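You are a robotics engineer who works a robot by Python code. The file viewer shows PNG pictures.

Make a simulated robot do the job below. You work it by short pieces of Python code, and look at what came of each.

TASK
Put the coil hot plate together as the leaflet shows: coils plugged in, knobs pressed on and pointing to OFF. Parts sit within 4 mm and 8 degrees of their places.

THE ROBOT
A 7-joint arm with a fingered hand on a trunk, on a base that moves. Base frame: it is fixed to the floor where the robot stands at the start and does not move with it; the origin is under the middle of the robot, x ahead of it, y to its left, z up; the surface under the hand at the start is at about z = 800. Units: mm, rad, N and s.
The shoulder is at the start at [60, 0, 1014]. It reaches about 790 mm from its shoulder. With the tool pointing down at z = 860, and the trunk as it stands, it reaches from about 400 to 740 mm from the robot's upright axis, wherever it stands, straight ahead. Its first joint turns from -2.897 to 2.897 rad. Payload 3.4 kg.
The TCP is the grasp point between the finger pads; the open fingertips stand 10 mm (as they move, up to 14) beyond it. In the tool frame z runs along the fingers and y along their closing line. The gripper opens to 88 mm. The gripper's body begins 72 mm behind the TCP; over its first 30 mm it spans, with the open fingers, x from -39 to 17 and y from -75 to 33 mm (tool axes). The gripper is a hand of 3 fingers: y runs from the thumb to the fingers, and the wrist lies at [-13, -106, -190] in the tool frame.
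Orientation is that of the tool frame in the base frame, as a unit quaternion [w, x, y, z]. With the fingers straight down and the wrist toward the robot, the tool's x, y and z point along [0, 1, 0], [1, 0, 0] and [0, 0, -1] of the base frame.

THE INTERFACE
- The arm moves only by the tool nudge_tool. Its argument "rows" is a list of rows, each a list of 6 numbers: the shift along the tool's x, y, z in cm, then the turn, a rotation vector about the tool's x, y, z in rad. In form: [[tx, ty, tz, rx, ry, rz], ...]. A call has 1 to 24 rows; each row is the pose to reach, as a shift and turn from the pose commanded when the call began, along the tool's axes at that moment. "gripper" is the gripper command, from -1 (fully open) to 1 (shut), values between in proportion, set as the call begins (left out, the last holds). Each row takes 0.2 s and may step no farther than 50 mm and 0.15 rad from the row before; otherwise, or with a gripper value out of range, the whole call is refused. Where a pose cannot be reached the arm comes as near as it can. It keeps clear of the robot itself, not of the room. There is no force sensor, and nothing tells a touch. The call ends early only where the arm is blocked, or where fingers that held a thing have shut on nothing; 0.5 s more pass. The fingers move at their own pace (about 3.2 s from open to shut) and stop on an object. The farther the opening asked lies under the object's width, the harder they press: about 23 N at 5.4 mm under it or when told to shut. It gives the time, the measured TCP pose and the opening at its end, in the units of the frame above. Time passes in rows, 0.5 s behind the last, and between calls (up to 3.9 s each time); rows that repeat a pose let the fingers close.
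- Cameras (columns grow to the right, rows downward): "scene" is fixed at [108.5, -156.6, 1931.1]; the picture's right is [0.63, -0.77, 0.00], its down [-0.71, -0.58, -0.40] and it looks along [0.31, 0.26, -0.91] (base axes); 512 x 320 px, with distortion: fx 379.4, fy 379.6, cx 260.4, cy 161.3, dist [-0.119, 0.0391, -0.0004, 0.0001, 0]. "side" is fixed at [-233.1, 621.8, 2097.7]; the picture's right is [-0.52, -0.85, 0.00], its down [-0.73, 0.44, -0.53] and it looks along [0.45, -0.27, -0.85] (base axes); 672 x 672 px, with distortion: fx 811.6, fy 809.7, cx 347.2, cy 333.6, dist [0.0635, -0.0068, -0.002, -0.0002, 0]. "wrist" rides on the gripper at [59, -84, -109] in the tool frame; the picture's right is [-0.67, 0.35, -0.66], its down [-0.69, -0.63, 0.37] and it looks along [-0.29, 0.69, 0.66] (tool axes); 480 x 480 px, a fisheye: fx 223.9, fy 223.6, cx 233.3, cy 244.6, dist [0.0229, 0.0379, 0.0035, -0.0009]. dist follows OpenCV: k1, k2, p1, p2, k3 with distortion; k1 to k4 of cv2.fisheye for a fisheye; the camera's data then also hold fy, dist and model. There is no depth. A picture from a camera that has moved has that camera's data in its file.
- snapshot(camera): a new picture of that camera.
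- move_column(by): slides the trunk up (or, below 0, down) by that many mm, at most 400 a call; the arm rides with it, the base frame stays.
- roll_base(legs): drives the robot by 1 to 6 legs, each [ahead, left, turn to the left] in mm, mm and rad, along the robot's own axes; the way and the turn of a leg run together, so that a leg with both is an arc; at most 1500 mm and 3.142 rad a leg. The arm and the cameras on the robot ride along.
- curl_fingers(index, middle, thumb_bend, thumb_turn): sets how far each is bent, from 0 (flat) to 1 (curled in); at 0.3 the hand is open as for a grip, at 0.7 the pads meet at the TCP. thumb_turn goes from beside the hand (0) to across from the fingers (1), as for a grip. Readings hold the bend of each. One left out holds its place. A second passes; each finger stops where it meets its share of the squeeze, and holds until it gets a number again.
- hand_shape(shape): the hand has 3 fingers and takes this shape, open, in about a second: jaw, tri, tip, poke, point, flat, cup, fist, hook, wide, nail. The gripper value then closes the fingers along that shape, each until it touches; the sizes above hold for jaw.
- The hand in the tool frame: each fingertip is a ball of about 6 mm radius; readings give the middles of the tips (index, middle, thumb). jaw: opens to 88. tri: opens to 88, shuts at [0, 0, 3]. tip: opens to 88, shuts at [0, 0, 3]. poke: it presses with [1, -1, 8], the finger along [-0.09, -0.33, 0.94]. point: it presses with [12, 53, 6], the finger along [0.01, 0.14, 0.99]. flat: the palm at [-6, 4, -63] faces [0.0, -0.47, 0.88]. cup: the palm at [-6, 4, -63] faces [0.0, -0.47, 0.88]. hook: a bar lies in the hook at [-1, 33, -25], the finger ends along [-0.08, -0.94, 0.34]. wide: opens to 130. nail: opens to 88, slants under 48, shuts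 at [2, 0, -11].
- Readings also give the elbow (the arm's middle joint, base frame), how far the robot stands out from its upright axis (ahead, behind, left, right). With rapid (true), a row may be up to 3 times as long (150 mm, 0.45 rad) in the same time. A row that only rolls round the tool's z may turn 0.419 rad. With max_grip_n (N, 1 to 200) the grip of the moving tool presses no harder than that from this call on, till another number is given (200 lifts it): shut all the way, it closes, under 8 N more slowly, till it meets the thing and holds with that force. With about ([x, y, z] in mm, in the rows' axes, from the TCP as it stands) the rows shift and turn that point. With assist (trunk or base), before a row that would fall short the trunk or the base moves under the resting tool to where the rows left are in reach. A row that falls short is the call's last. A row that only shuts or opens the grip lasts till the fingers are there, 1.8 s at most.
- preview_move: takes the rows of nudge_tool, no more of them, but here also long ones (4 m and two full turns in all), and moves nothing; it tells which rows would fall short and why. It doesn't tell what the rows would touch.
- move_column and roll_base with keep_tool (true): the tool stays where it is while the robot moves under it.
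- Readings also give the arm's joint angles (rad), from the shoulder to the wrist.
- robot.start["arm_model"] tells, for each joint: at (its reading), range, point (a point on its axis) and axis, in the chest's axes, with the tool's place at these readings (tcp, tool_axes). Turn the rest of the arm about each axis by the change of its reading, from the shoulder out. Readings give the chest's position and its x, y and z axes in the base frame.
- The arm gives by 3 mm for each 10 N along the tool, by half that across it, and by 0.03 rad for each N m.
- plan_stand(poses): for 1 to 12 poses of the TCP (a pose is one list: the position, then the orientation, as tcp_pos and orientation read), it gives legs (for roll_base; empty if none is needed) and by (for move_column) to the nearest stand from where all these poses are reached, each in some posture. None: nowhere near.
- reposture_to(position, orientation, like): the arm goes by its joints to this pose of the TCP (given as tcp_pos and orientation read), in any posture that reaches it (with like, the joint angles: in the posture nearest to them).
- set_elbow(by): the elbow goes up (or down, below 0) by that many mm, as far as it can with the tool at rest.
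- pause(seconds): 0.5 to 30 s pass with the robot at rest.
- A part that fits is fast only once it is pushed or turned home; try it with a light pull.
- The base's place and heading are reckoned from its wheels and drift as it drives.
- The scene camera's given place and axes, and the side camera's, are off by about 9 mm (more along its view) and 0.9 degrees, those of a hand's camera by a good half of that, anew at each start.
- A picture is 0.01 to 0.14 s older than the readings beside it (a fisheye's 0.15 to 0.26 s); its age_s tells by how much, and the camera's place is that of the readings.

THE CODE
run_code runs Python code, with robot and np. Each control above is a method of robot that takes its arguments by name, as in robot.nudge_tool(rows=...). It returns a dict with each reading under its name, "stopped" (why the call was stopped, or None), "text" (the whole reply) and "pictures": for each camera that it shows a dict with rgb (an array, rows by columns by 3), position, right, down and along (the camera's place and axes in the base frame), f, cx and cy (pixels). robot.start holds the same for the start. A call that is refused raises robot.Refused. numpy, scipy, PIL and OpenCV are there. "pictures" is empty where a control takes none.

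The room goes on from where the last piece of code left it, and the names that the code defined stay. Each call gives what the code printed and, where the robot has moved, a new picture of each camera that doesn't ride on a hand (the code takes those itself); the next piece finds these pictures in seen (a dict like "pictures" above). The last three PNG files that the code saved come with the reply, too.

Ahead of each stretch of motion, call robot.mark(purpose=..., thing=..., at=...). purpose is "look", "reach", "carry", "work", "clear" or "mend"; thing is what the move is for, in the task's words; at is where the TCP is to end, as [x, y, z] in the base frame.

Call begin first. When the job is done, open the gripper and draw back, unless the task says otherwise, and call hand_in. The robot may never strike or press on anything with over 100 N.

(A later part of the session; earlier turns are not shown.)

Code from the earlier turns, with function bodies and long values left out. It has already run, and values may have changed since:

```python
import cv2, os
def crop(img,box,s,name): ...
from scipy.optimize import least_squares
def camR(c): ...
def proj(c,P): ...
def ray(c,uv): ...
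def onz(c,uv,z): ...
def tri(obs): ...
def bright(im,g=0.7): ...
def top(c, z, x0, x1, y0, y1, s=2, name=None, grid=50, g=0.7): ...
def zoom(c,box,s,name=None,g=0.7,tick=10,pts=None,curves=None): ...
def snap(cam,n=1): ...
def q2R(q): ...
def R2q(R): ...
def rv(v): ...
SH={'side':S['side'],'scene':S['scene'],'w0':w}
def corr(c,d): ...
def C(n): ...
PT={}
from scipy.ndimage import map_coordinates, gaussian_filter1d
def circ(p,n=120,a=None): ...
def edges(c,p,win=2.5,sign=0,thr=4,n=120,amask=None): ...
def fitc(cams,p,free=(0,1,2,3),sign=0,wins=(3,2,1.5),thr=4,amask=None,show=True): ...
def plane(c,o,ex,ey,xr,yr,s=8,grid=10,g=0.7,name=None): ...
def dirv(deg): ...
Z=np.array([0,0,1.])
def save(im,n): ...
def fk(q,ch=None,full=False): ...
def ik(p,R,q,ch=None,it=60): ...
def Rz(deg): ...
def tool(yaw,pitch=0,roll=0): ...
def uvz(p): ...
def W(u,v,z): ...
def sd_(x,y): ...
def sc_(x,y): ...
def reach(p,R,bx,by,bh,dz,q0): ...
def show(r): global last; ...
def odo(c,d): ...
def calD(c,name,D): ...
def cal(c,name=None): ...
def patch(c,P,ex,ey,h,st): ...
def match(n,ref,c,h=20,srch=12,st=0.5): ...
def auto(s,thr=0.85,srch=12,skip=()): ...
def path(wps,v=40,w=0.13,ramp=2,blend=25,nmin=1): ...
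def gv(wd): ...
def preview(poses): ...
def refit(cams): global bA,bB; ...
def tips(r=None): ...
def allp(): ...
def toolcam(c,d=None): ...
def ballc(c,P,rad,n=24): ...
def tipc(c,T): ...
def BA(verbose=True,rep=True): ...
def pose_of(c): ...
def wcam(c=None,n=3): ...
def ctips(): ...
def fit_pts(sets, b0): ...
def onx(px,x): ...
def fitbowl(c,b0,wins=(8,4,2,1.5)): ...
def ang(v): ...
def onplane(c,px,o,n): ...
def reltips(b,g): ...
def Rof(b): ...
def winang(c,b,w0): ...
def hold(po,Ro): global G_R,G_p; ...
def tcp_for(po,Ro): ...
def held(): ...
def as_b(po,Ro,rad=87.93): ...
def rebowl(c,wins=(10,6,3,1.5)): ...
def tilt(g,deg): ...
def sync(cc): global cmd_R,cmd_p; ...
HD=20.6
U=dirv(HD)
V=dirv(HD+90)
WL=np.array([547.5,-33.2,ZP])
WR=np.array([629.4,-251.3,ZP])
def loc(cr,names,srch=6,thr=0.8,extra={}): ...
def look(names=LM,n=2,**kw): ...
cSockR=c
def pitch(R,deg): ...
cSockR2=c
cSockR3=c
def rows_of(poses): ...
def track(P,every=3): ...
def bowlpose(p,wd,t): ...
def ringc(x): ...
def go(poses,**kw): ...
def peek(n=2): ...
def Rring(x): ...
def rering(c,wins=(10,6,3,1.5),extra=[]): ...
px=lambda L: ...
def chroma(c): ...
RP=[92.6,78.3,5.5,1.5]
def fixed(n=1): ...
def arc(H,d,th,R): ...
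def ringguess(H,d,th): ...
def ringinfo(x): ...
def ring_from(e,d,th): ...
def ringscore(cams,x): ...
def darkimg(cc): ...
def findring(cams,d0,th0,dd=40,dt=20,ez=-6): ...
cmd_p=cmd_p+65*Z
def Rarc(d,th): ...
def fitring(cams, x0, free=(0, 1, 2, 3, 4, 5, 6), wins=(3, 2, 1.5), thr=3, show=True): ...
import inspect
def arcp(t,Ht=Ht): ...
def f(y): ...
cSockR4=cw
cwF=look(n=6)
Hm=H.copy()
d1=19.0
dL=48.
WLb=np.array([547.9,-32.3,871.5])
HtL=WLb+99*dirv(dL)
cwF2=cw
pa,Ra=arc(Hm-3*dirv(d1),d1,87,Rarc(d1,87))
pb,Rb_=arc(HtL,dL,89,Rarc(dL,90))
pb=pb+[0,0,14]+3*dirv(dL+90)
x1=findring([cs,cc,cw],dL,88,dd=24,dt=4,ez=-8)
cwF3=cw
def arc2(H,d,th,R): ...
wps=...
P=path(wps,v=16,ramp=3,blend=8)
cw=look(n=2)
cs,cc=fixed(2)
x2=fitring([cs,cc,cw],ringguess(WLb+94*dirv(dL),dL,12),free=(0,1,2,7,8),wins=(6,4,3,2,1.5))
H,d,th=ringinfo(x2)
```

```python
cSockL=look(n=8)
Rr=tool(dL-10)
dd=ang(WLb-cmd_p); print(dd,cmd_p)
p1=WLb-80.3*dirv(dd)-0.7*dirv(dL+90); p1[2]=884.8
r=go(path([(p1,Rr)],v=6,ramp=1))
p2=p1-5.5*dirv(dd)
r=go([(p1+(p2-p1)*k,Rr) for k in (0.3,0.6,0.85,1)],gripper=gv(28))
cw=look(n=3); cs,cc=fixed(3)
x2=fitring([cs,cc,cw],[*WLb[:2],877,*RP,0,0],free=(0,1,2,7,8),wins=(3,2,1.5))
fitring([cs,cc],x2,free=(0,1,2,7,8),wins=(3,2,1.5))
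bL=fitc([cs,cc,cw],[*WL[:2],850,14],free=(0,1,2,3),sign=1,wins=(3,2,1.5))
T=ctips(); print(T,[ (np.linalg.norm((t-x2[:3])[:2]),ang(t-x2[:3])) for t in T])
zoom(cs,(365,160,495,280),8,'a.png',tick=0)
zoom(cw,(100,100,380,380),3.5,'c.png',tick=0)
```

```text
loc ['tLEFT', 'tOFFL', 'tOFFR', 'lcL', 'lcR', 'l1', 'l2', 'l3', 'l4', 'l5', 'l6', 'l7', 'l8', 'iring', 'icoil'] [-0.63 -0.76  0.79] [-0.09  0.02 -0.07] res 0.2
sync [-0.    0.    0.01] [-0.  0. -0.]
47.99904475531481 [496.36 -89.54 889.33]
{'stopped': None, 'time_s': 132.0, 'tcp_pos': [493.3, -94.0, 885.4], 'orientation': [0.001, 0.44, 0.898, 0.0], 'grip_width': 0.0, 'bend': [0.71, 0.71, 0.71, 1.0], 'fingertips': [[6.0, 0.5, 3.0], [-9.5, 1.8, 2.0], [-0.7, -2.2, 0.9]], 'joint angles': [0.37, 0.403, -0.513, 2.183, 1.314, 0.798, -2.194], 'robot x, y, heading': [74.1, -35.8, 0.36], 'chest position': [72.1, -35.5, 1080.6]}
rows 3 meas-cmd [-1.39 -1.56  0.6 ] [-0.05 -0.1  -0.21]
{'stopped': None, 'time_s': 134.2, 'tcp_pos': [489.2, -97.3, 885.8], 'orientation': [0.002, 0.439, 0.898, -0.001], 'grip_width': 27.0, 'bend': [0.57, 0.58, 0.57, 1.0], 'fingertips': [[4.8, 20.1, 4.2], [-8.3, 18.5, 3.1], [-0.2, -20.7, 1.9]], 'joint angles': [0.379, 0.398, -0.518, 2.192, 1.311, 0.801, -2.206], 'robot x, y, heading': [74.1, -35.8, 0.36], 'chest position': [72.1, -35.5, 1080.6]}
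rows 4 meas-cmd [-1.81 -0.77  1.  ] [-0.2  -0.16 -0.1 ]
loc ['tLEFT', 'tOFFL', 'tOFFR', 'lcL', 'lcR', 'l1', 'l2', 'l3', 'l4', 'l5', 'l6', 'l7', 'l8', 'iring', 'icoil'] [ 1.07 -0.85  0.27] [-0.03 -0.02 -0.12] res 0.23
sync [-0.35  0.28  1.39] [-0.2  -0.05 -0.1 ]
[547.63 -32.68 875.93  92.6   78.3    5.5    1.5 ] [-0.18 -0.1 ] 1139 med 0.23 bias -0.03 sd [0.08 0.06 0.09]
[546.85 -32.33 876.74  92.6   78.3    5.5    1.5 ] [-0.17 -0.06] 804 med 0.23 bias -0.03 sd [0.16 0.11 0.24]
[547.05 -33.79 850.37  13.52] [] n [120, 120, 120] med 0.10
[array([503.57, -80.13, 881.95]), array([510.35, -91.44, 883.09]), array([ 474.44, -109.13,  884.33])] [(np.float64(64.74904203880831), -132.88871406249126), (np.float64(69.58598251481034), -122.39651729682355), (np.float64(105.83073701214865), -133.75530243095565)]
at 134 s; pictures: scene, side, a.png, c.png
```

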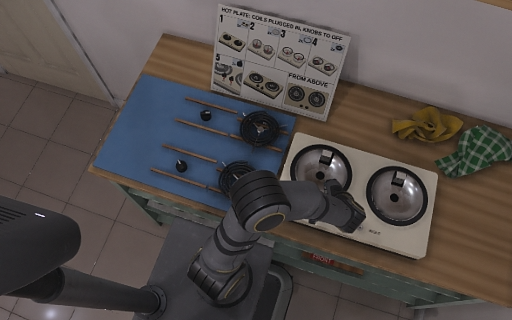

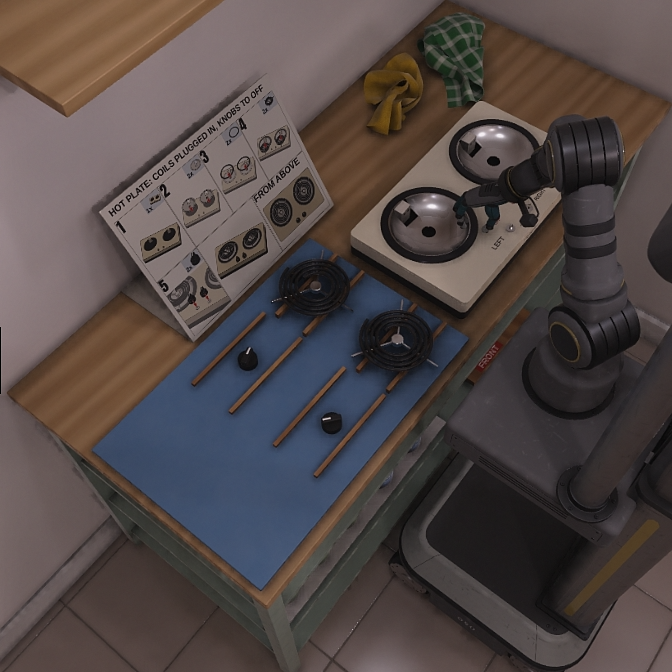

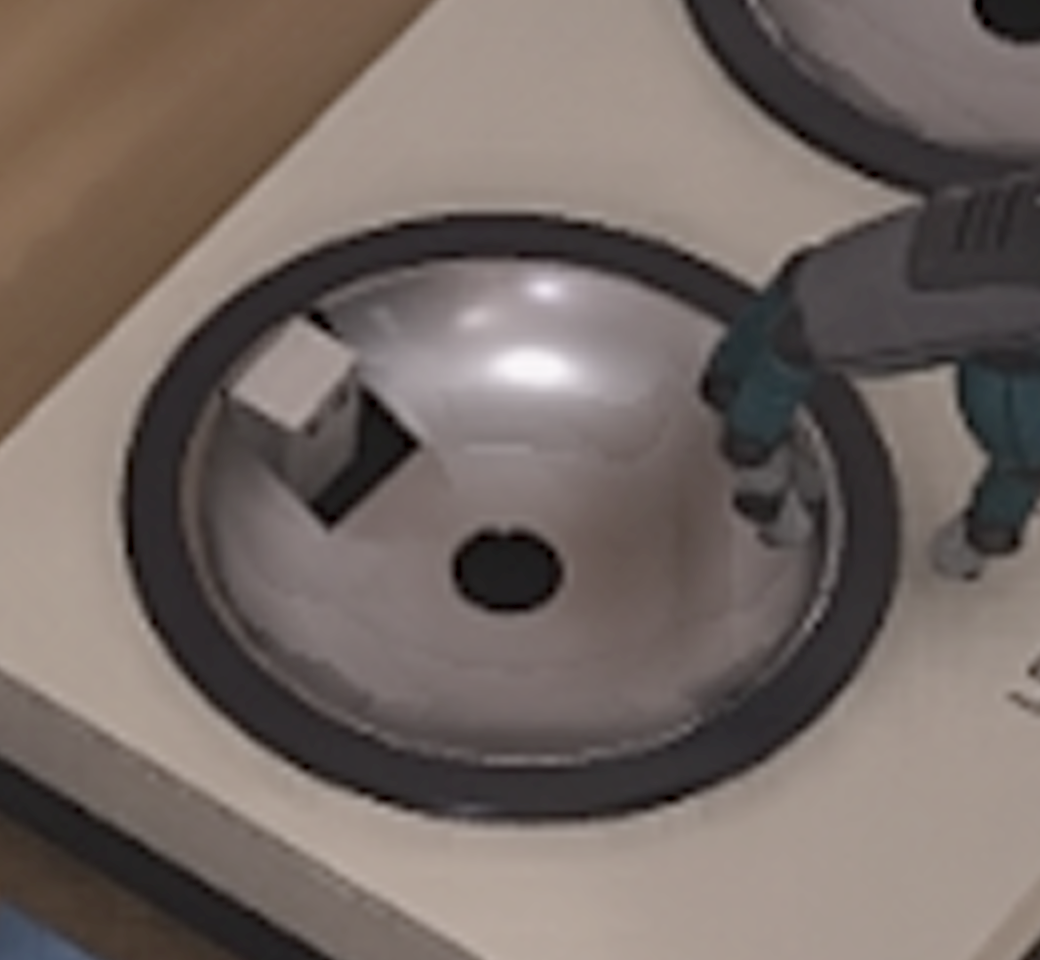

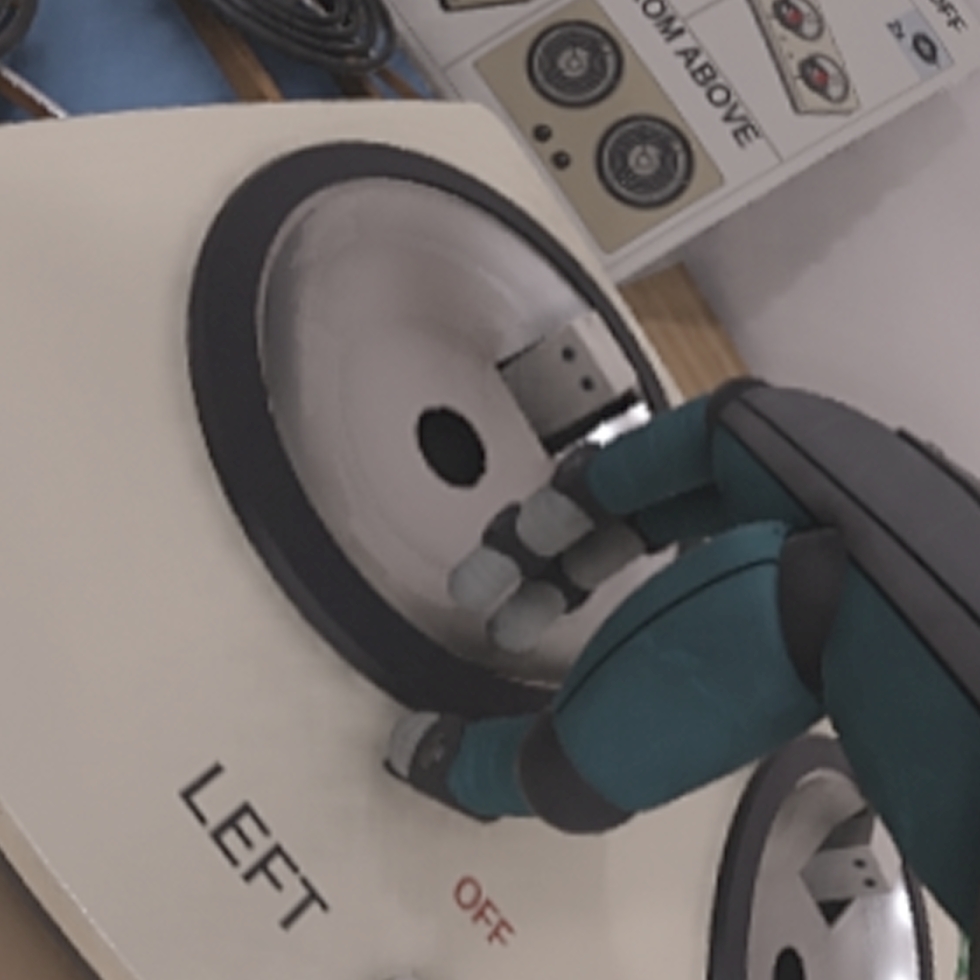

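```python
xRingL=x2.copy()
cSockL2=look(n=10); cs,cc=fixed(8); csA,ccA=cs,cc
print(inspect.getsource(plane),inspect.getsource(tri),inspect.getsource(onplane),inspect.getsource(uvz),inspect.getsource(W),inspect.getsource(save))
print({k:uvz(PT[k]) for k in PT if k.startswith('s')},uvz(WL),uvz(WR))
def face(c,Wc,s=12): return plane(c,np.array([*Wc[:2],0])+54*U,-V,Z,(-22,22),(845,885),s)
ims=[face(cSockL2,WL),face(cSockL,WL),face(cSockR4,WR),face(cSockL2,WR)]
save(np.vstack([np.hstack(ims[:2]),np.hstack(ims[2:])]),'a.png')
u=proj(cSockL2,PT['shL']);u2=proj(cSockL2,PT['shR']);u3=proj(cSockR4,PT['shL']);u4=proj(cSockR4,PT['shR'])
def zz(c,u,h=22,s=11,**k): return zoom(c,(int(u[0])-h,int(u[1])-h,int(u[0])+h,int(u[1])+h),s,**k)
save(np.vstack([np.hstack([zz(cSockL2,u,g=1),zz(cSockL2,u2,g=1)]),np.hstack([zz(cSockR4,u3,g=1),zz(cSockR4,u4,g=1)])]),'b.png')
```

```text
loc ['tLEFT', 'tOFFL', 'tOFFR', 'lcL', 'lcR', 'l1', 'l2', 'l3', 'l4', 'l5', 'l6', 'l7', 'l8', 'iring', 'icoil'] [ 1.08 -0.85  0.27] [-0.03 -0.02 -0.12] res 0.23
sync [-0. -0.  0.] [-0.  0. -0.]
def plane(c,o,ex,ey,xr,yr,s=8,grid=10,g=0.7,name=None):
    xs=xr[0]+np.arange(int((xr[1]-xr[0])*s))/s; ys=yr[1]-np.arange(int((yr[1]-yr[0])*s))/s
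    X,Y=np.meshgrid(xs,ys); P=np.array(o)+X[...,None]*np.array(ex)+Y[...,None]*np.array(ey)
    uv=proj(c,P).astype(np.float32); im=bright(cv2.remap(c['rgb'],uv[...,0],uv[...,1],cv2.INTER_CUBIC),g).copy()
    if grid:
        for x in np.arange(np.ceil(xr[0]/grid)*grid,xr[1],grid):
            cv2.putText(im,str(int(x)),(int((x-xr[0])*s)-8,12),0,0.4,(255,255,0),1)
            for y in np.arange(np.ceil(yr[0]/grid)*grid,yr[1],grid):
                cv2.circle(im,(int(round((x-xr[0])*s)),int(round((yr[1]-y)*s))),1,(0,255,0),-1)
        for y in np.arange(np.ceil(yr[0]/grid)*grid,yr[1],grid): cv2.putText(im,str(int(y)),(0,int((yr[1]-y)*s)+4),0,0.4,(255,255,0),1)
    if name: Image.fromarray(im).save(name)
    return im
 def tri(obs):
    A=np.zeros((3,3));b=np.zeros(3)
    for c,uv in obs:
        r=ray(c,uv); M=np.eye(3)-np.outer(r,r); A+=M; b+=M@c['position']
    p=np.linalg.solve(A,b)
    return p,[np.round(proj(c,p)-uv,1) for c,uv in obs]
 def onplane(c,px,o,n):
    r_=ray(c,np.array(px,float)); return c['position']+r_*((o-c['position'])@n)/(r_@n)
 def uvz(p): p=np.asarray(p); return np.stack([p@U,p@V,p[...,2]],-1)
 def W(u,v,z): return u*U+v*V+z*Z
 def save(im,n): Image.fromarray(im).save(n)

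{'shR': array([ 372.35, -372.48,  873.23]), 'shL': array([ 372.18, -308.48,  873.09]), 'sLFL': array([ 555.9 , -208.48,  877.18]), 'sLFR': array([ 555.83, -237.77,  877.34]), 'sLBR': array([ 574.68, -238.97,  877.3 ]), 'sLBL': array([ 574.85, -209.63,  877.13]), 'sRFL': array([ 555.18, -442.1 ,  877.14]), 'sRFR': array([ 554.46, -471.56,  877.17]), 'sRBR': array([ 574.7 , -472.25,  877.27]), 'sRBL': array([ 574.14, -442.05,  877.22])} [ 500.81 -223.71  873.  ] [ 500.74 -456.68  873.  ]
at 134 s; pictures: a.png, b.png
```

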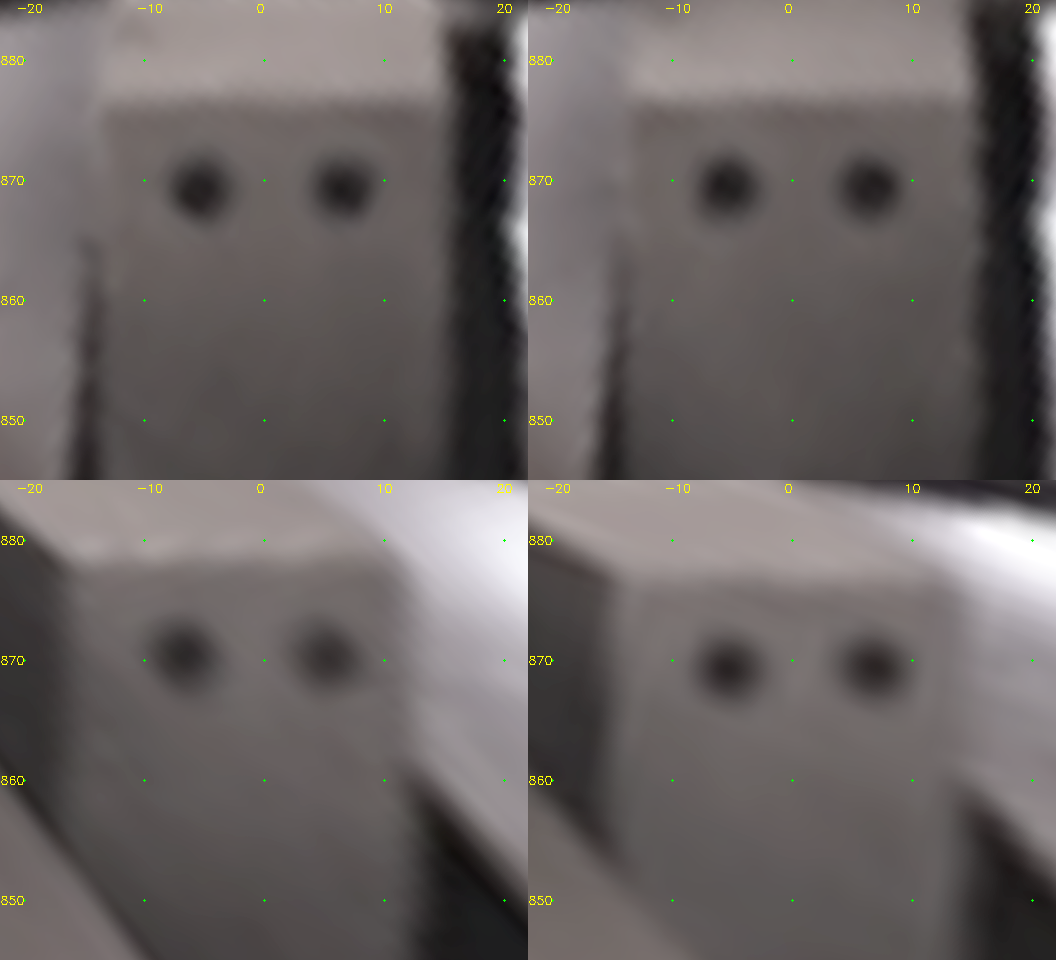

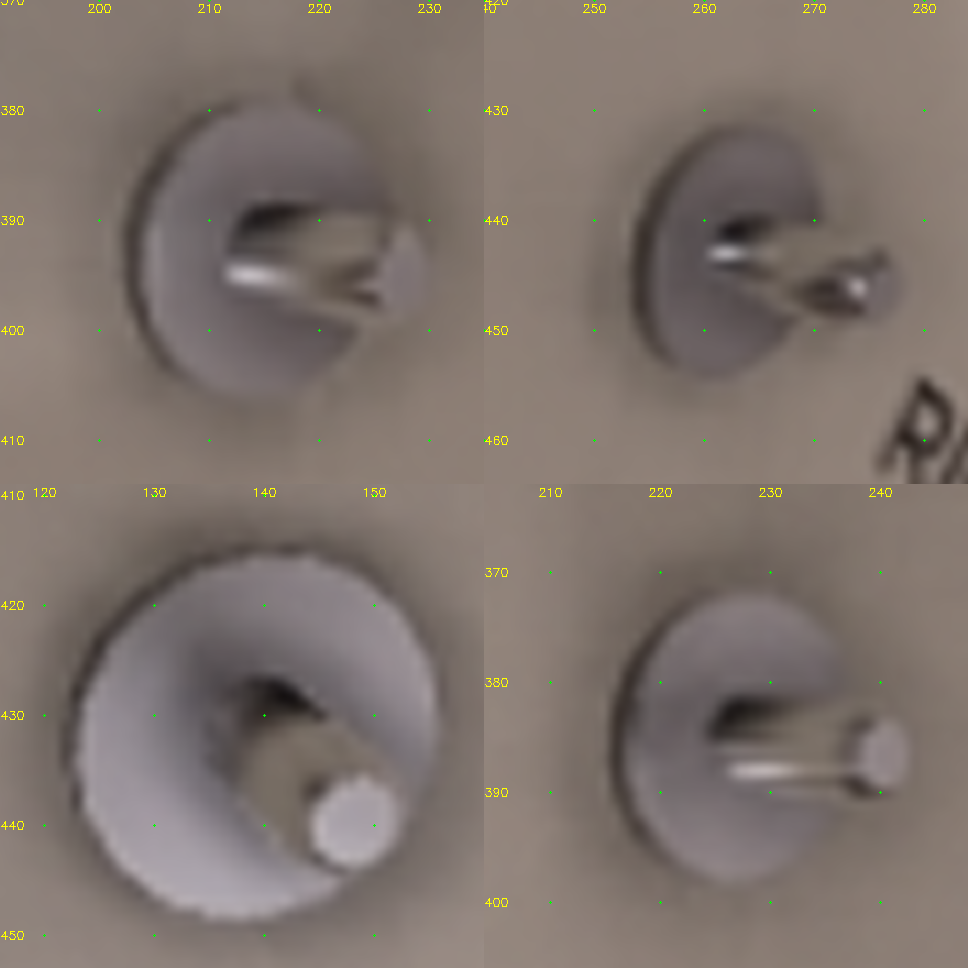

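```python
def blob(c,P,h=3,sign=-1,it=4):
    u=proj(c,np.array(P,float)) if len(P)==3 else np.array(P,float); I=c['rgb'].astype(np.float32).mean(2)
    for _ in range(it):
        g=np.arange(-h,h+0.01,0.25); X,Y=np.meshgrid(g,g); A=cv2.remap(I,(u[0]+X).astype(np.float32),(u[1]+Y).astype(np.float32),cv2.INTER_CUBIC)*sign
        m=X**2+Y**2<=h*h; w=np.clip(A-np.percentile(A[m],55),0,None)*m; u=u+[(w*X).sum()/w.sum(),(w*Y).sum()/w.sum()]
    return u
for nm,Wc,cams in [('L',WL,[cSockL,cSockL2,csA,cwF3,C('w0'),C('w1')]),('R',WR,[cSockR4,cSockL2,cSockL,cSockR,cSockR2,cSockR3,C('w0'),C('w1')])]:
    for sv in (6,-6):
        P0=np.array([*Wc[:2],869.5])+54*U+sv*V
        ob=[(c,blob(c,P0,h=max(1.6,3.8*c['f']/np.linalg.norm(c['position']-P0)))) for c in cams]
        print(nm,sv,[np.round(uvz(onplane(c,u,P0,U))-uvz([*Wc[:2],0]),1)[1:] for c,u in ob])
        p,res=tri(ob); print(uvz(p)-uvz([*Wc[:2],0]),res)
hN=np.array([383,146.4,834.8]); hF=np.array([561.6,212,834.9])
for h in (hN,hF):
    h[:]=fitc([csA,ccA]+([cwF3,cwF2] if h is hF else []),[*h,11],free=(0,1,2,3),sign=-1,wins=(3,2,1.5))[:3]
def tv(c,h,z,s=5): return plane(c,[h[0],h[1],z],-V,U,(-100,100),(-100,100),s,grid=20,g=0.5)
save(tv(cwF3,hF,836),'a.png'); save(tv(csA,hN,836),'b.png'); save(tv(cwF2,hF,836),'c.png')
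```

```text
L 6 [array([  5.4, 869.4]), array([  5.3, 869.1]), array([  6.2, 869.9]), array([  0.5, 857.6]), array([  5.5, 869.6]), array([  5.2, 869.3])]
[ 52.98   5.46 870.05] [array([-0. , -0.1]), array([ 0.1, -0.3]), array([ 0.6, -0. ]), array([ 0.3, -1.4]), array([-0.1,  0.3]), array([-0.2,  0.3])]
L -6 [array([ -6.5, 869.3]), array([ -6.6, 869.2]), array([ -5.9, 870.2]), array([-13.6, 854.2]), array([ -6.5, 869.5]), array([ -6.3, 869.3])]
[ 52.57  -6.37 870.44] [array([ 0.1, -0.2]), array([ 0.2, -0.3]), array([0.8, 0.1]), array([ 0.3, -1.7]), array([-0.1,  0.2]), array([-0. ,  0.5])]
R 6 [array([  6.8, 870.3]), array([  5.3, 869.2]), array([  5.3, 869.1]), array([  5.2, 867.8]), array([  5.7, 868.1]), array([  5.1, 868.1]), array([  6.2, 869.6]), array([  4.7, 868.1])]
[ 53.5    5.97 869.46] [array([0.2, 0.9]), array([-0.1, -0.1]), array([ 0. , -0.1]), array([0.4, 0.4]), array([0.2, 0.4]), array([ 0.4, -0.1]), array([0. , 0.3]), array([ 0.1, -0.1])]
R -6 [array([ -5.2, 870.2]), array([ -6.8, 869.3]), array([ -6.8, 869. ]), array([ -6.9, 867.8]), array([ -6.5, 868.1]), array([ -6.8, 868. ]), array([ -4.8, 869.9]), array([-23., 858.])]
[ 51.06  -4.59 871.62] [array([1.3, 1.3]), array([0.6, 0.3]), array([0.8, 0.4]), array([ 0. , -0.3]), array([-0. , -0.7]), array([ 0., -1.]), array([0.4, 0.8]), array([-0.5, -2.5])]
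[385.63 144.73 827.99  10.83] [] n [120, 34] med 0.10
[562.36 213.2  834.05  11.11] [] n [120, 119, 119, 120] med 0.20
at 134 s; pictures: a.png, b.png, c.png
```

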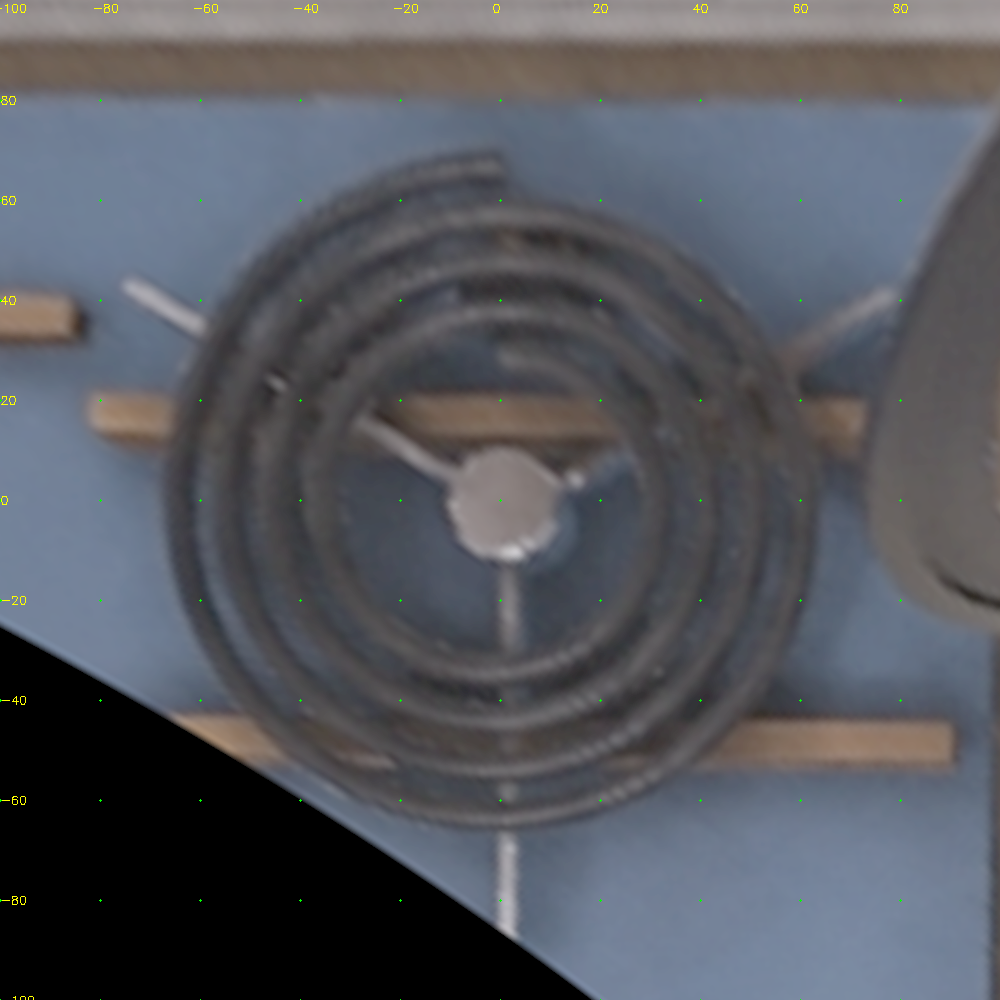

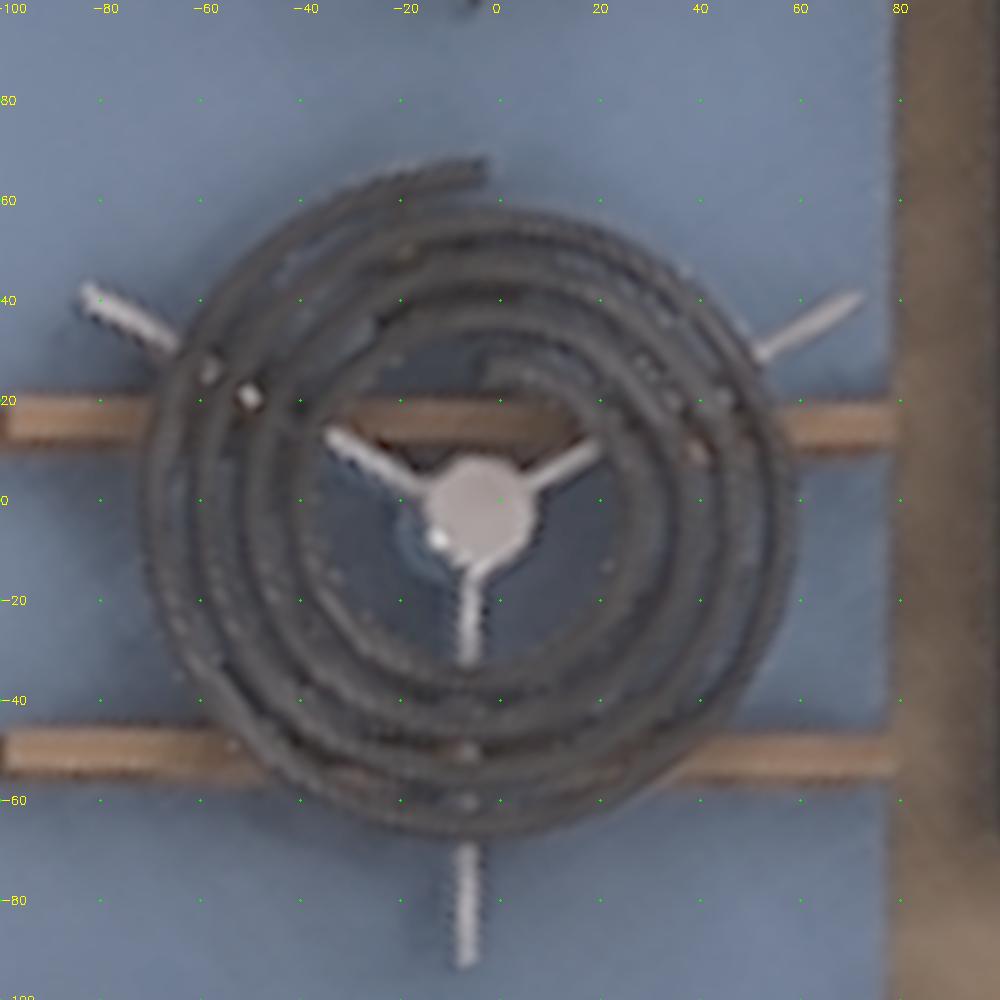

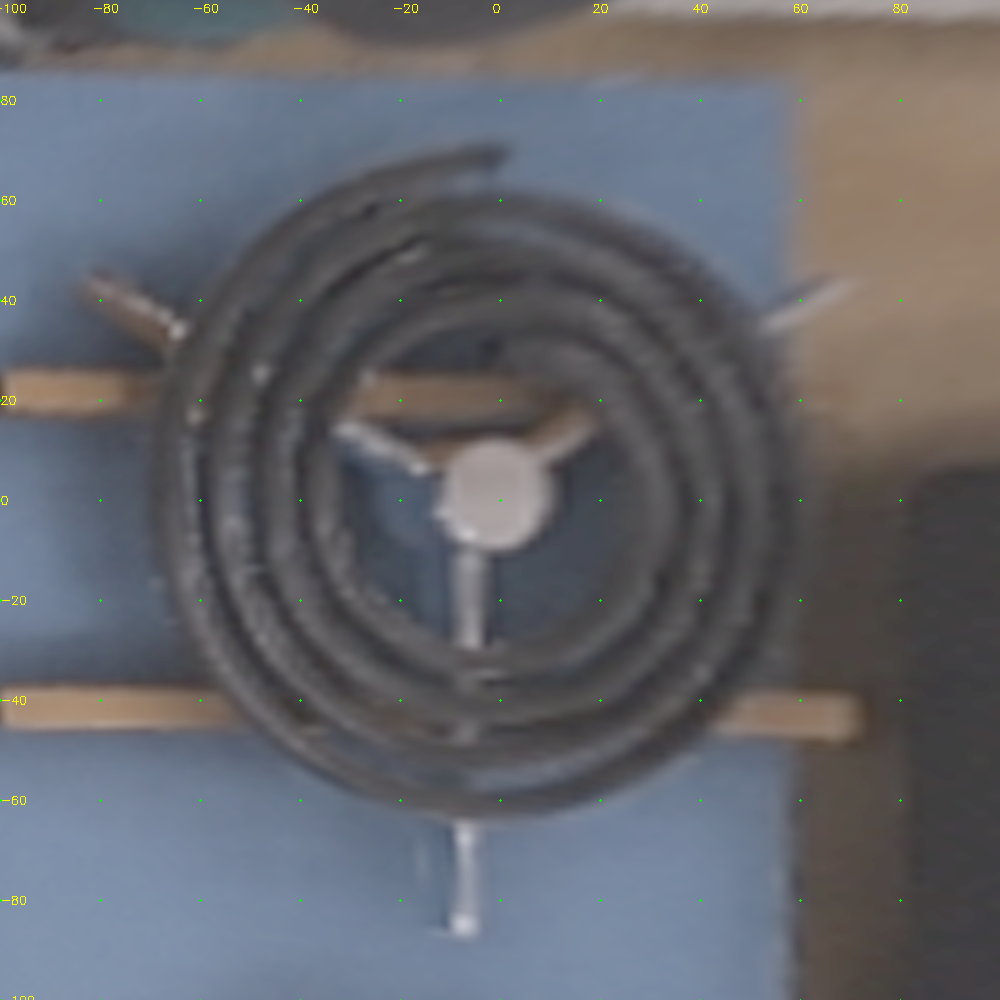

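```python
hN=np.array([383,146.4,834.3]); hN=fitc([csA],[*hN,11],free=(0,1),sign=-1)[:3]
print(list(SH))
CC={k:C(k) for k in SH if k.startswith('w')}; CC.update(F=cwF,F2=cwF2,F3=cwF3,SL=cSockL2)
ims=[]
for k,c in CC.items():
    for h in (hN,hF):
        P=h+45*U-15*Z; u=proj(c,P); dist=np.linalg.norm(c['position']-P)
        if 10<u[0]<470 and 10<u[1]<475 and dist<420 and np.linalg.norm(u-240)<270:
            hh=int(50*c['f']/dist); im=cv2.resize(zoom(c,(int(u[0])-hh,int(u[1])-hh,int(u[0])+hh,int(u[1])+hh),5,tick=0,g=0.55),(330,330))
            cv2.putText(im,k+('N' if h is hN else 'F')+' %d'%dist,(4,20),0,0.7,(255,255,0),2); ims.append(im)
while len(ims)%4: ims.append(np.zeros_like(ims[0]))
rows=[np.hstack(ims[i:i+4]) for i in range(0,len(ims),4)]; print(len(rows))
save(np.vstack(rows[:3]),'a.png')
if len(rows)>3: save(np.vstack(rows[3:6]),'b.png')
```

```text
[382.54 147.1  834.3   11.  ] [] n [120] med 0.20
['side', 'scene', 'w0', 'w1', 'side1', 'scene1', 'w2', 'side2', 'w3', 'side3', 'scene3', 'w5', 'w6', 'w7', 'w8', 'w9', 'w10']
4
at 134 s; pictures: a.png, b.png
```

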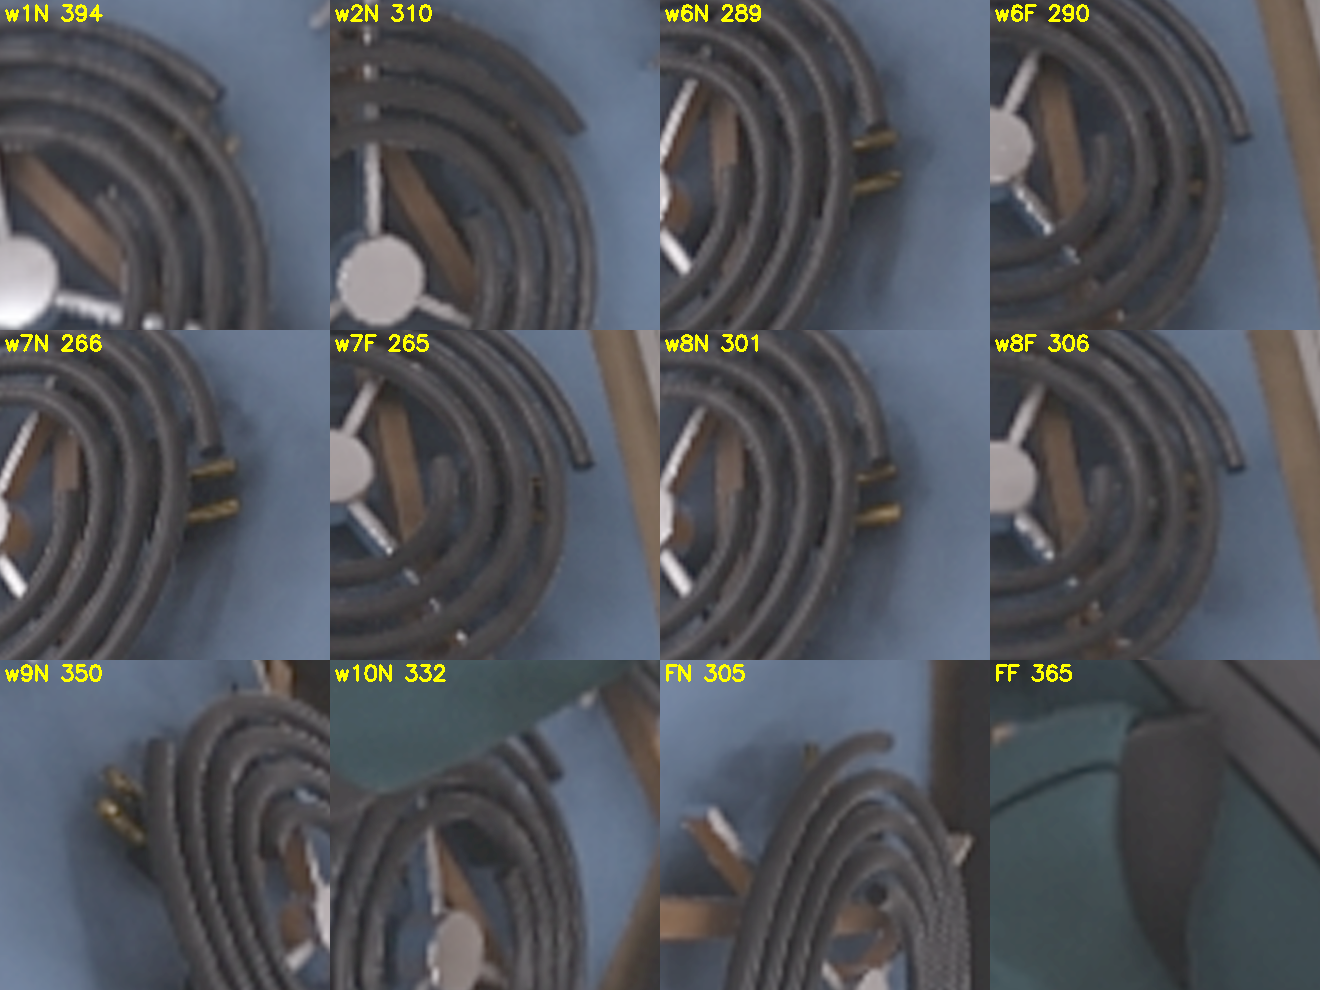

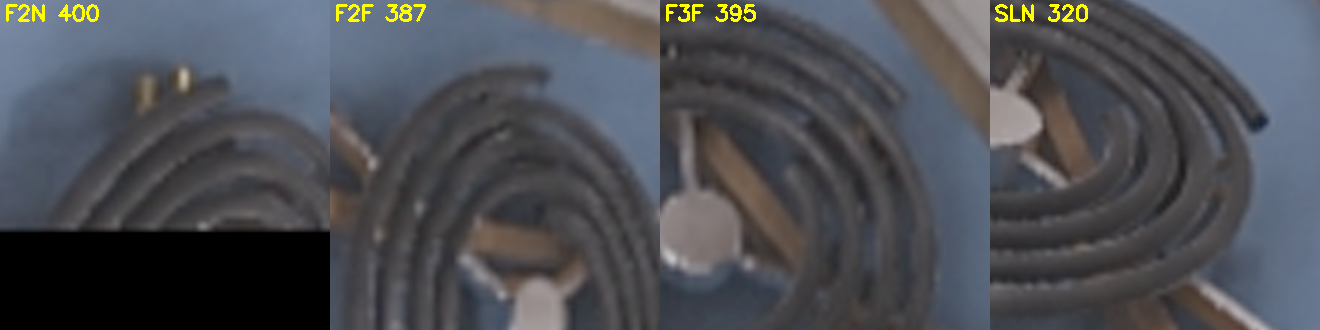

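```python
h0=np.array([379.7,145.4,834.3])
for k in ('w2','w1','w6','w7','w8','w9'):
    fitc([CC[k]],[*h0,11],free=(0,1),sign=-1); print(k,uvz(CC[k]['position']-h0))
fitc([CC[k] for k in ('w2','w1','w6','w7','w8')]+[C('side'),C('scene')],[*h0,11],free=(0,1,2,3),sign=-1)
for k in ('F','SL'): fitc([CC[k]],[*hN,11],free=(0,1),sign=-1); print(k,uvz(CC[k]['position']-hN))
def sv_(c,h,v,s=6): return plane(c,np.array([h[0],h[1],0])+v*V,U,Z,(-100,90),(800,850),s,grid=10,g=0.5)
save(np.vstack([sv_(CC['F'],hN,6),sv_(CC['F'],hN,0),sv_(CC['w9'],h0,6)]),'a.png')
save(np.vstack([sv_(CC['F2'],hN,6),sv_(CC['F2'],hN,-6),sv_(CC['w9'],h0,0)]),'b.png')
def tv2(c,h,z,s=8): return plane(c,[h[0],h[1],z],-V,U,(-30,30),(20,80),s,grid=10,g=0.5)
save(np.vstack([np.hstack([tv2(CC['w7'],h0,815),tv2(CC['w8'],h0,815)]),np.hstack([tv2(CC['w9'],h0,815),tv2(CC['F2'],hN,815)])]),'c.png')
```

```text
[379.42 145.29 834.3   11.  ] [] n [120] med 0.20
w2 [-63.28 101.73 256.9 ]
[379.09 145.83 834.3   11.  ] [] n [66] med 0.19
w1 [ -23.54 -126.06  351.58]
[379.07 146.13 834.3   11.  ] [] n [120] med 0.31
w6 [ 140.98 -121.75  230.09]
[378.78 146.1  834.3   11.  ] [] n [120] med 0.33
w7 [ 144.88 -126.97  197.85]
[379.19 145.73 834.3   11.  ] [] n [120] med 0.30
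w8 [ 135.5  -132.2   240.95]
[378.74 144.44 834.3   11.  ] [] n [119] med 0.10
w9 [203.7  256.39 166.97]
[379.33 145.63 834.91  10.62] [] n [120, 68, 120, 120, 120, 117, 120] med 0.20
[382.22 146.06 834.3   11.  ] [] n [120] med 0.20
F [ 38.36 274.67 119.6 ]
[383.13 147.74 834.3   11.  ] [] n [119] med 0.19
SL [ -86.87 -229.8   165.52]
at 134 s; pictures: a.png, b.png, c.png
```

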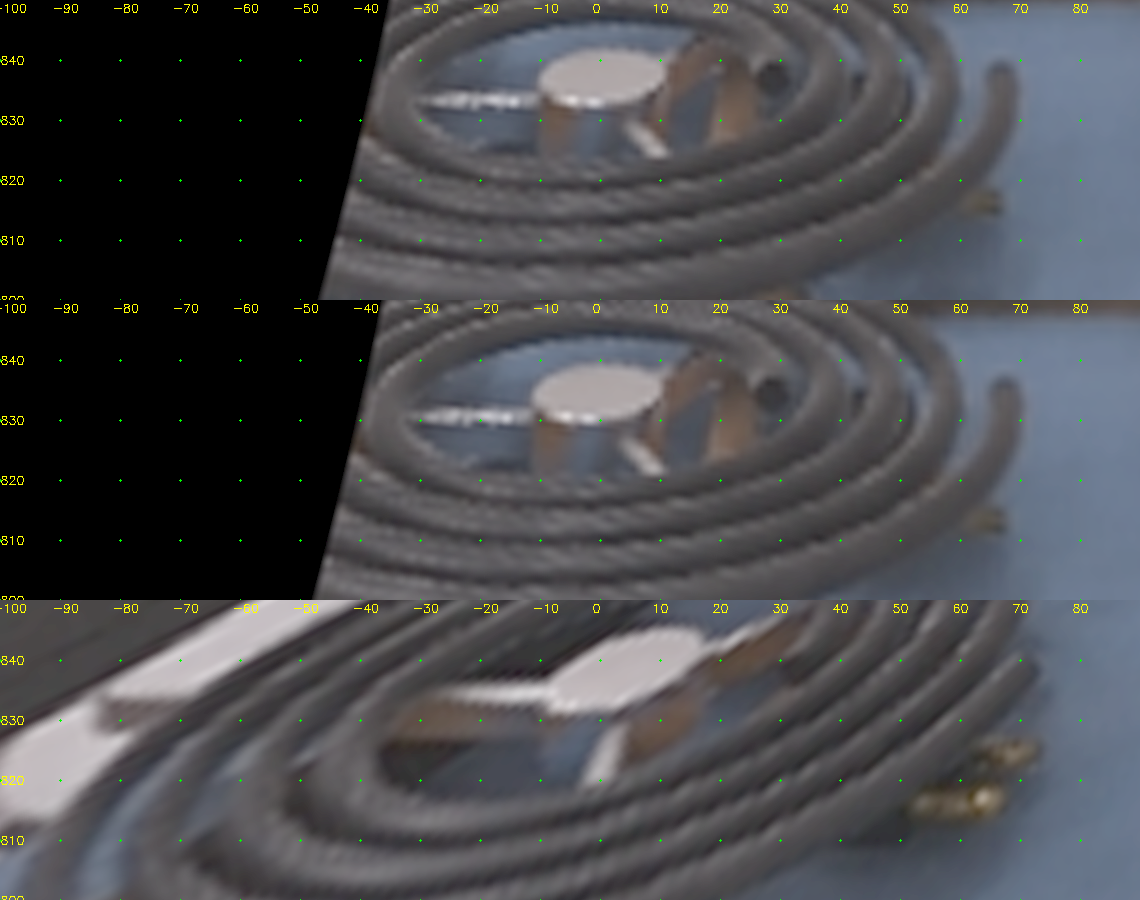

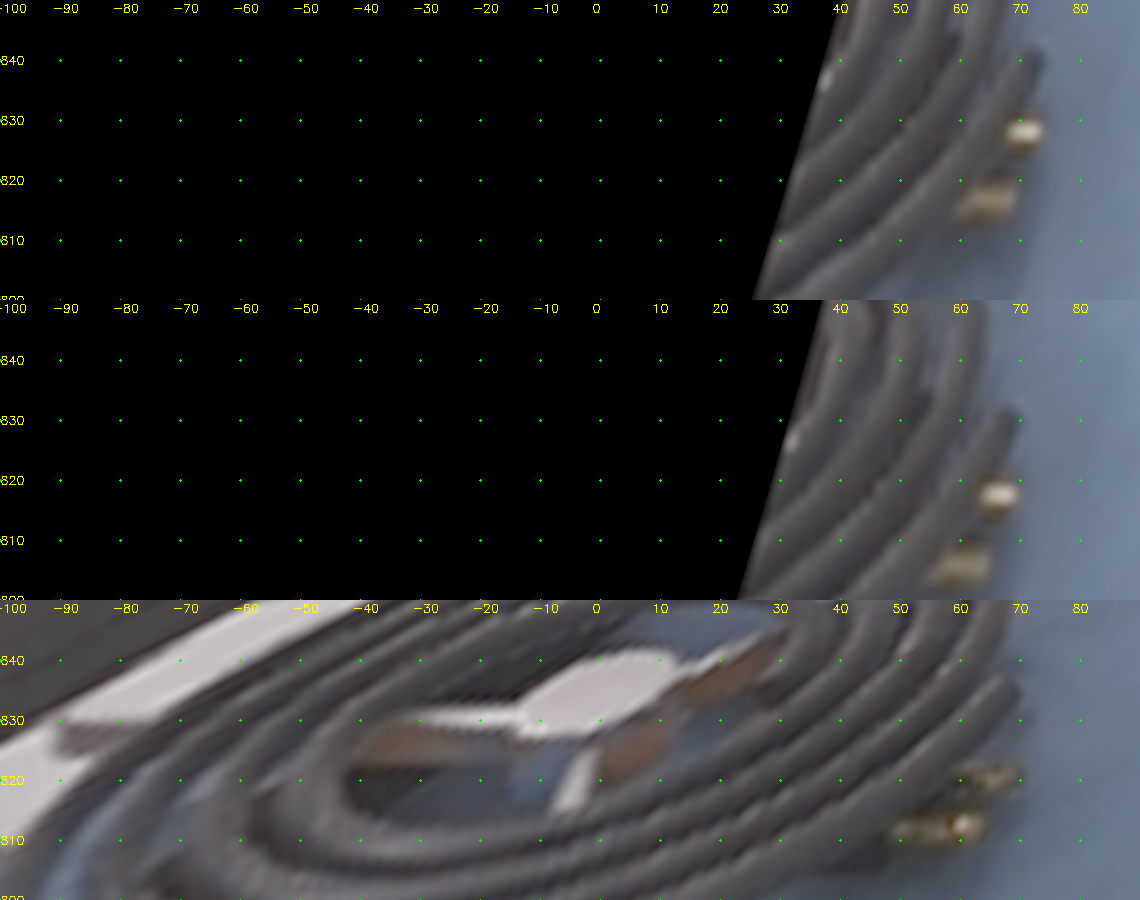

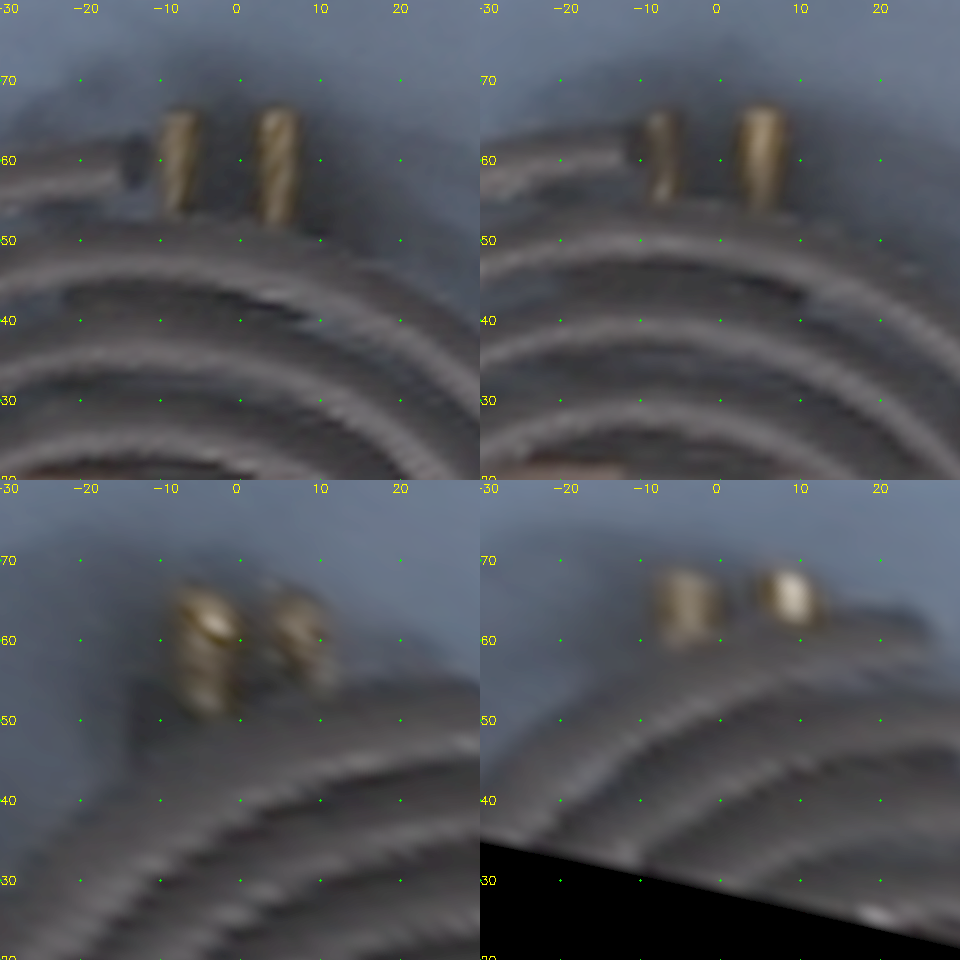

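```python
CP=np.array([29,9.5,3.5,-0.4,11,1.6,-4.0,-11.5,89.])  # r0,pitch,tube r,tube z,hub r,arm half thickness,arm top,arm bottom,arm R
def Rcoil(x): return rv([x[5],-x[4],0])@Rz(np.degrees(x[3]))   # x: hub top xyz, yaw, slopes
def spir(t,cp=None):
    cp=CP if cp is None else cp
    r_=cp[0]+cp[1]*t/(2*np.pi); return np.stack([r_*np.cos(t),-r_*np.sin(t),np.full_like(t,cp[3])],-1)
def coilsil(c,x,cp):
    Ro=Rcoil(x); o=Ro.T@(c['position']-x[:3]); P=[];T=[];N=[];S=[];K=[]
    for t,sg in ((np.linspace(6*np.pi+0.15,8*np.pi-0.05,130),1),(np.linspace(0.1,2*np.pi-0.3,60),-1)):
        p=spir(t,cp); tt=spir(t+1e-3,cp)-p; n=np.cross(tt,o-p); n/=np.linalg.norm(n,axis=1)[:,None]; n*=(sg*np.sign((n[:,:2]*p[:,:2]).sum(1)))[:,None]
        P.append(p+cp[2]*n);T.append(tt);N.append(n);S.append(np.ones(len(t)));K.append(np.zeros(len(t)))
    a=np.linspace(0,2*np.pi,36,endpoint=False); n=np.stack([np.cos(a),np.sin(a),0*a],-1)
    P.append(cp[4]*n);T.append(np.cross(Z,n));N.append(n);S.append(0*a);K.append(0*a+1)
    for A,rr in ((180,(14,27,69,87)),(60,(14,30,72,87)),(-60,(14,24,66,87))):
        e=dirv(A); l=dirv(A+90); rs=np.r_[np.arange(rr[0],rr[1],2.),np.arange(rr[2],rr[3],1.2)]
        for sg in (1,-1):
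            zz_=cp[7] if sg*(o@l)>cp[5] else cp[6]
            P.append(rs[:,None]*e+sg*cp[5]*l+zz_*Z);T.append(np.tile(e,(len(rs),1)));N.append(np.tile(sg*l,(len(rs),1)));S.append(0*rs);K.append(0*rs+2)
    P,T,N=[np.vstack(k)@Ro.T for k in (P,T,N)]; T/=np.linalg.norm(T,axis=1)[:,None]
    return P+x[:3],T,N,np.concatenate(S),np.concatenate(K)
def edgepts(c,P,T,N,S,win,thr):
    uv=proj(c,P); t=proj(c,P+0.1*T)-uv; t/=np.linalg.norm(t,axis=1)[:,None]; nn=np.stack([t[:,1],-t[:,0]],-1); nn*=np.sign(((proj(c,P+0.1*N)-uv)*nn).sum(1))[:,None]
    s=np.arange(-win-1,win+1.01,0.1); Q=uv[:,None]+s[None,:,None]*nn[:,None]
    I=np.stack([map_coordinates(c['rgb'][...,k].astype(float),[Q[...,1],Q[...,0]],order=1) for k in range(3)],-1)
    G=gaussian_filter1d(I,5,axis=1,order=1,mode='nearest')*10
    g=np.where(S[:,None]==0,np.linalg.norm(G,axis=2)/1.73,S[:,None]*G.mean(2))
    i=g[:,10:-10].argmax(1)+10; m=(g[np.arange(len(P)),i]>thr)&(i>10)&(i<len(s)-11)
    Hh,Ww=c['rgb'].shape[:2]; m&=(uv[:,0]>4)&(uv[:,0]<Ww-4)&(uv[:,1]>4)&(uv[:,1]<Hh-4)&(I.max(2).min(1)>3)
    if 'mask' in c: m&=~c['mask'][np.clip(uv[:,1].astype(int),0,Hh-1),np.clip(uv[:,0].astype(int),0,Ww-1)]
    return m,uv+s[i][:,None]*nn,nn
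def fitcoil(cams,x0,free=(0,1,2,3,4,5),cfree=(),wins=(3,2,1.5),thr=3,show=True):
    y=np.r_[x0,CP].astype(float); fr=list(free)+[6+k for k in cfree]
    for win in wins:
        E=[edgepts(c,*coilsil(c,y[:6],y[6:])[:4],win,thr) for c in cams]
        def f(v):
            q=y.copy();q[fr]=v
            return np.concatenate([((proj(c,coilsil(c,q[:6],q[6:])[0])-e)*n).sum(1)[m] for c,(m,e,n) in zip(cams,E)])
        sol=least_squares(f,y[fr],loss='cauchy',f_scale=0.3 if win<4 else 1,x_scale='jac'); y[fr]=sol.x
    sd=np.sqrt(np.diag(np.linalg.pinv(sol.jac.T@sol.jac)))*0.4
    if show:
        Ro=Rcoil(y); print(y[:3],'yaw %.2f back-up %.2f left-up %.2f'%(np.degrees(y[3]),np.degrees(Ro[2,0]),np.degrees(Ro[2,1])),y[6:] if cfree else '',[int(e[0].sum()) for e in E],'med %.2f'%np.median(np.abs(sol.fun)),'sd',sd[:3])
    return y if cfree else y[:6]
x0N=np.array([379.3,145.6,834.6,np.radians(HD),0,0])
y=fitcoil([CC[k] for k in ('w2','w1','w6','w7','w8','w9')]+[C('side'),C('scene')],x0N,cfree=range(8))
xcF=np.array([*hF,np.radians(HD),0,0]); y2=fitcoil([csA,ccA,cwF3],xcF,cfree=range(8))
xcN=np.array([*hN,np.radians(HD),0,0]); y3=fitcoil([csA,cwF,cSockL2],xcN,cfree=range(8))
c=CC['w2']; u=proj(c,x0N[:3]); save(zz(c,u,95,5,tick=0,g=0.55,curves=[coilsil(c,y[:6],y[6:])[0]]),'a.png')
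```

```text
[379.26 145.56 834.88] yaw 20.60 back-up -0.04 left-up -0.25 [30.64  9.59  1.66 -0.39 10.63  1.69 -3.99 -3.5  89.  ] [292, 147, 242, 229, 214, 290, 275, 309] med 0.21 sd [0.03 0.04 0.09]
[562.06 213.11 834.1 ] yaw 20.19 back-up 0.65 left-up 0.04 [31.06  9.74  0.81  0.55 11.15  0.89 -8.96 -5.25 89.  ] [280, 313, 279] med 0.21 sd [0.1  0.09 0.33]
[382.62 146.88 834.66] yaw 20.33 back-up 0.59 left-up -0.13 [ 28.2   10.07   2.45  -0.55  10.77   0.42  -2.77 -11.53  89.  ] [276, 224, 220] med 0.31 sd [0.08 0.09 0.12]
at 134 s; pictures: a.png
```

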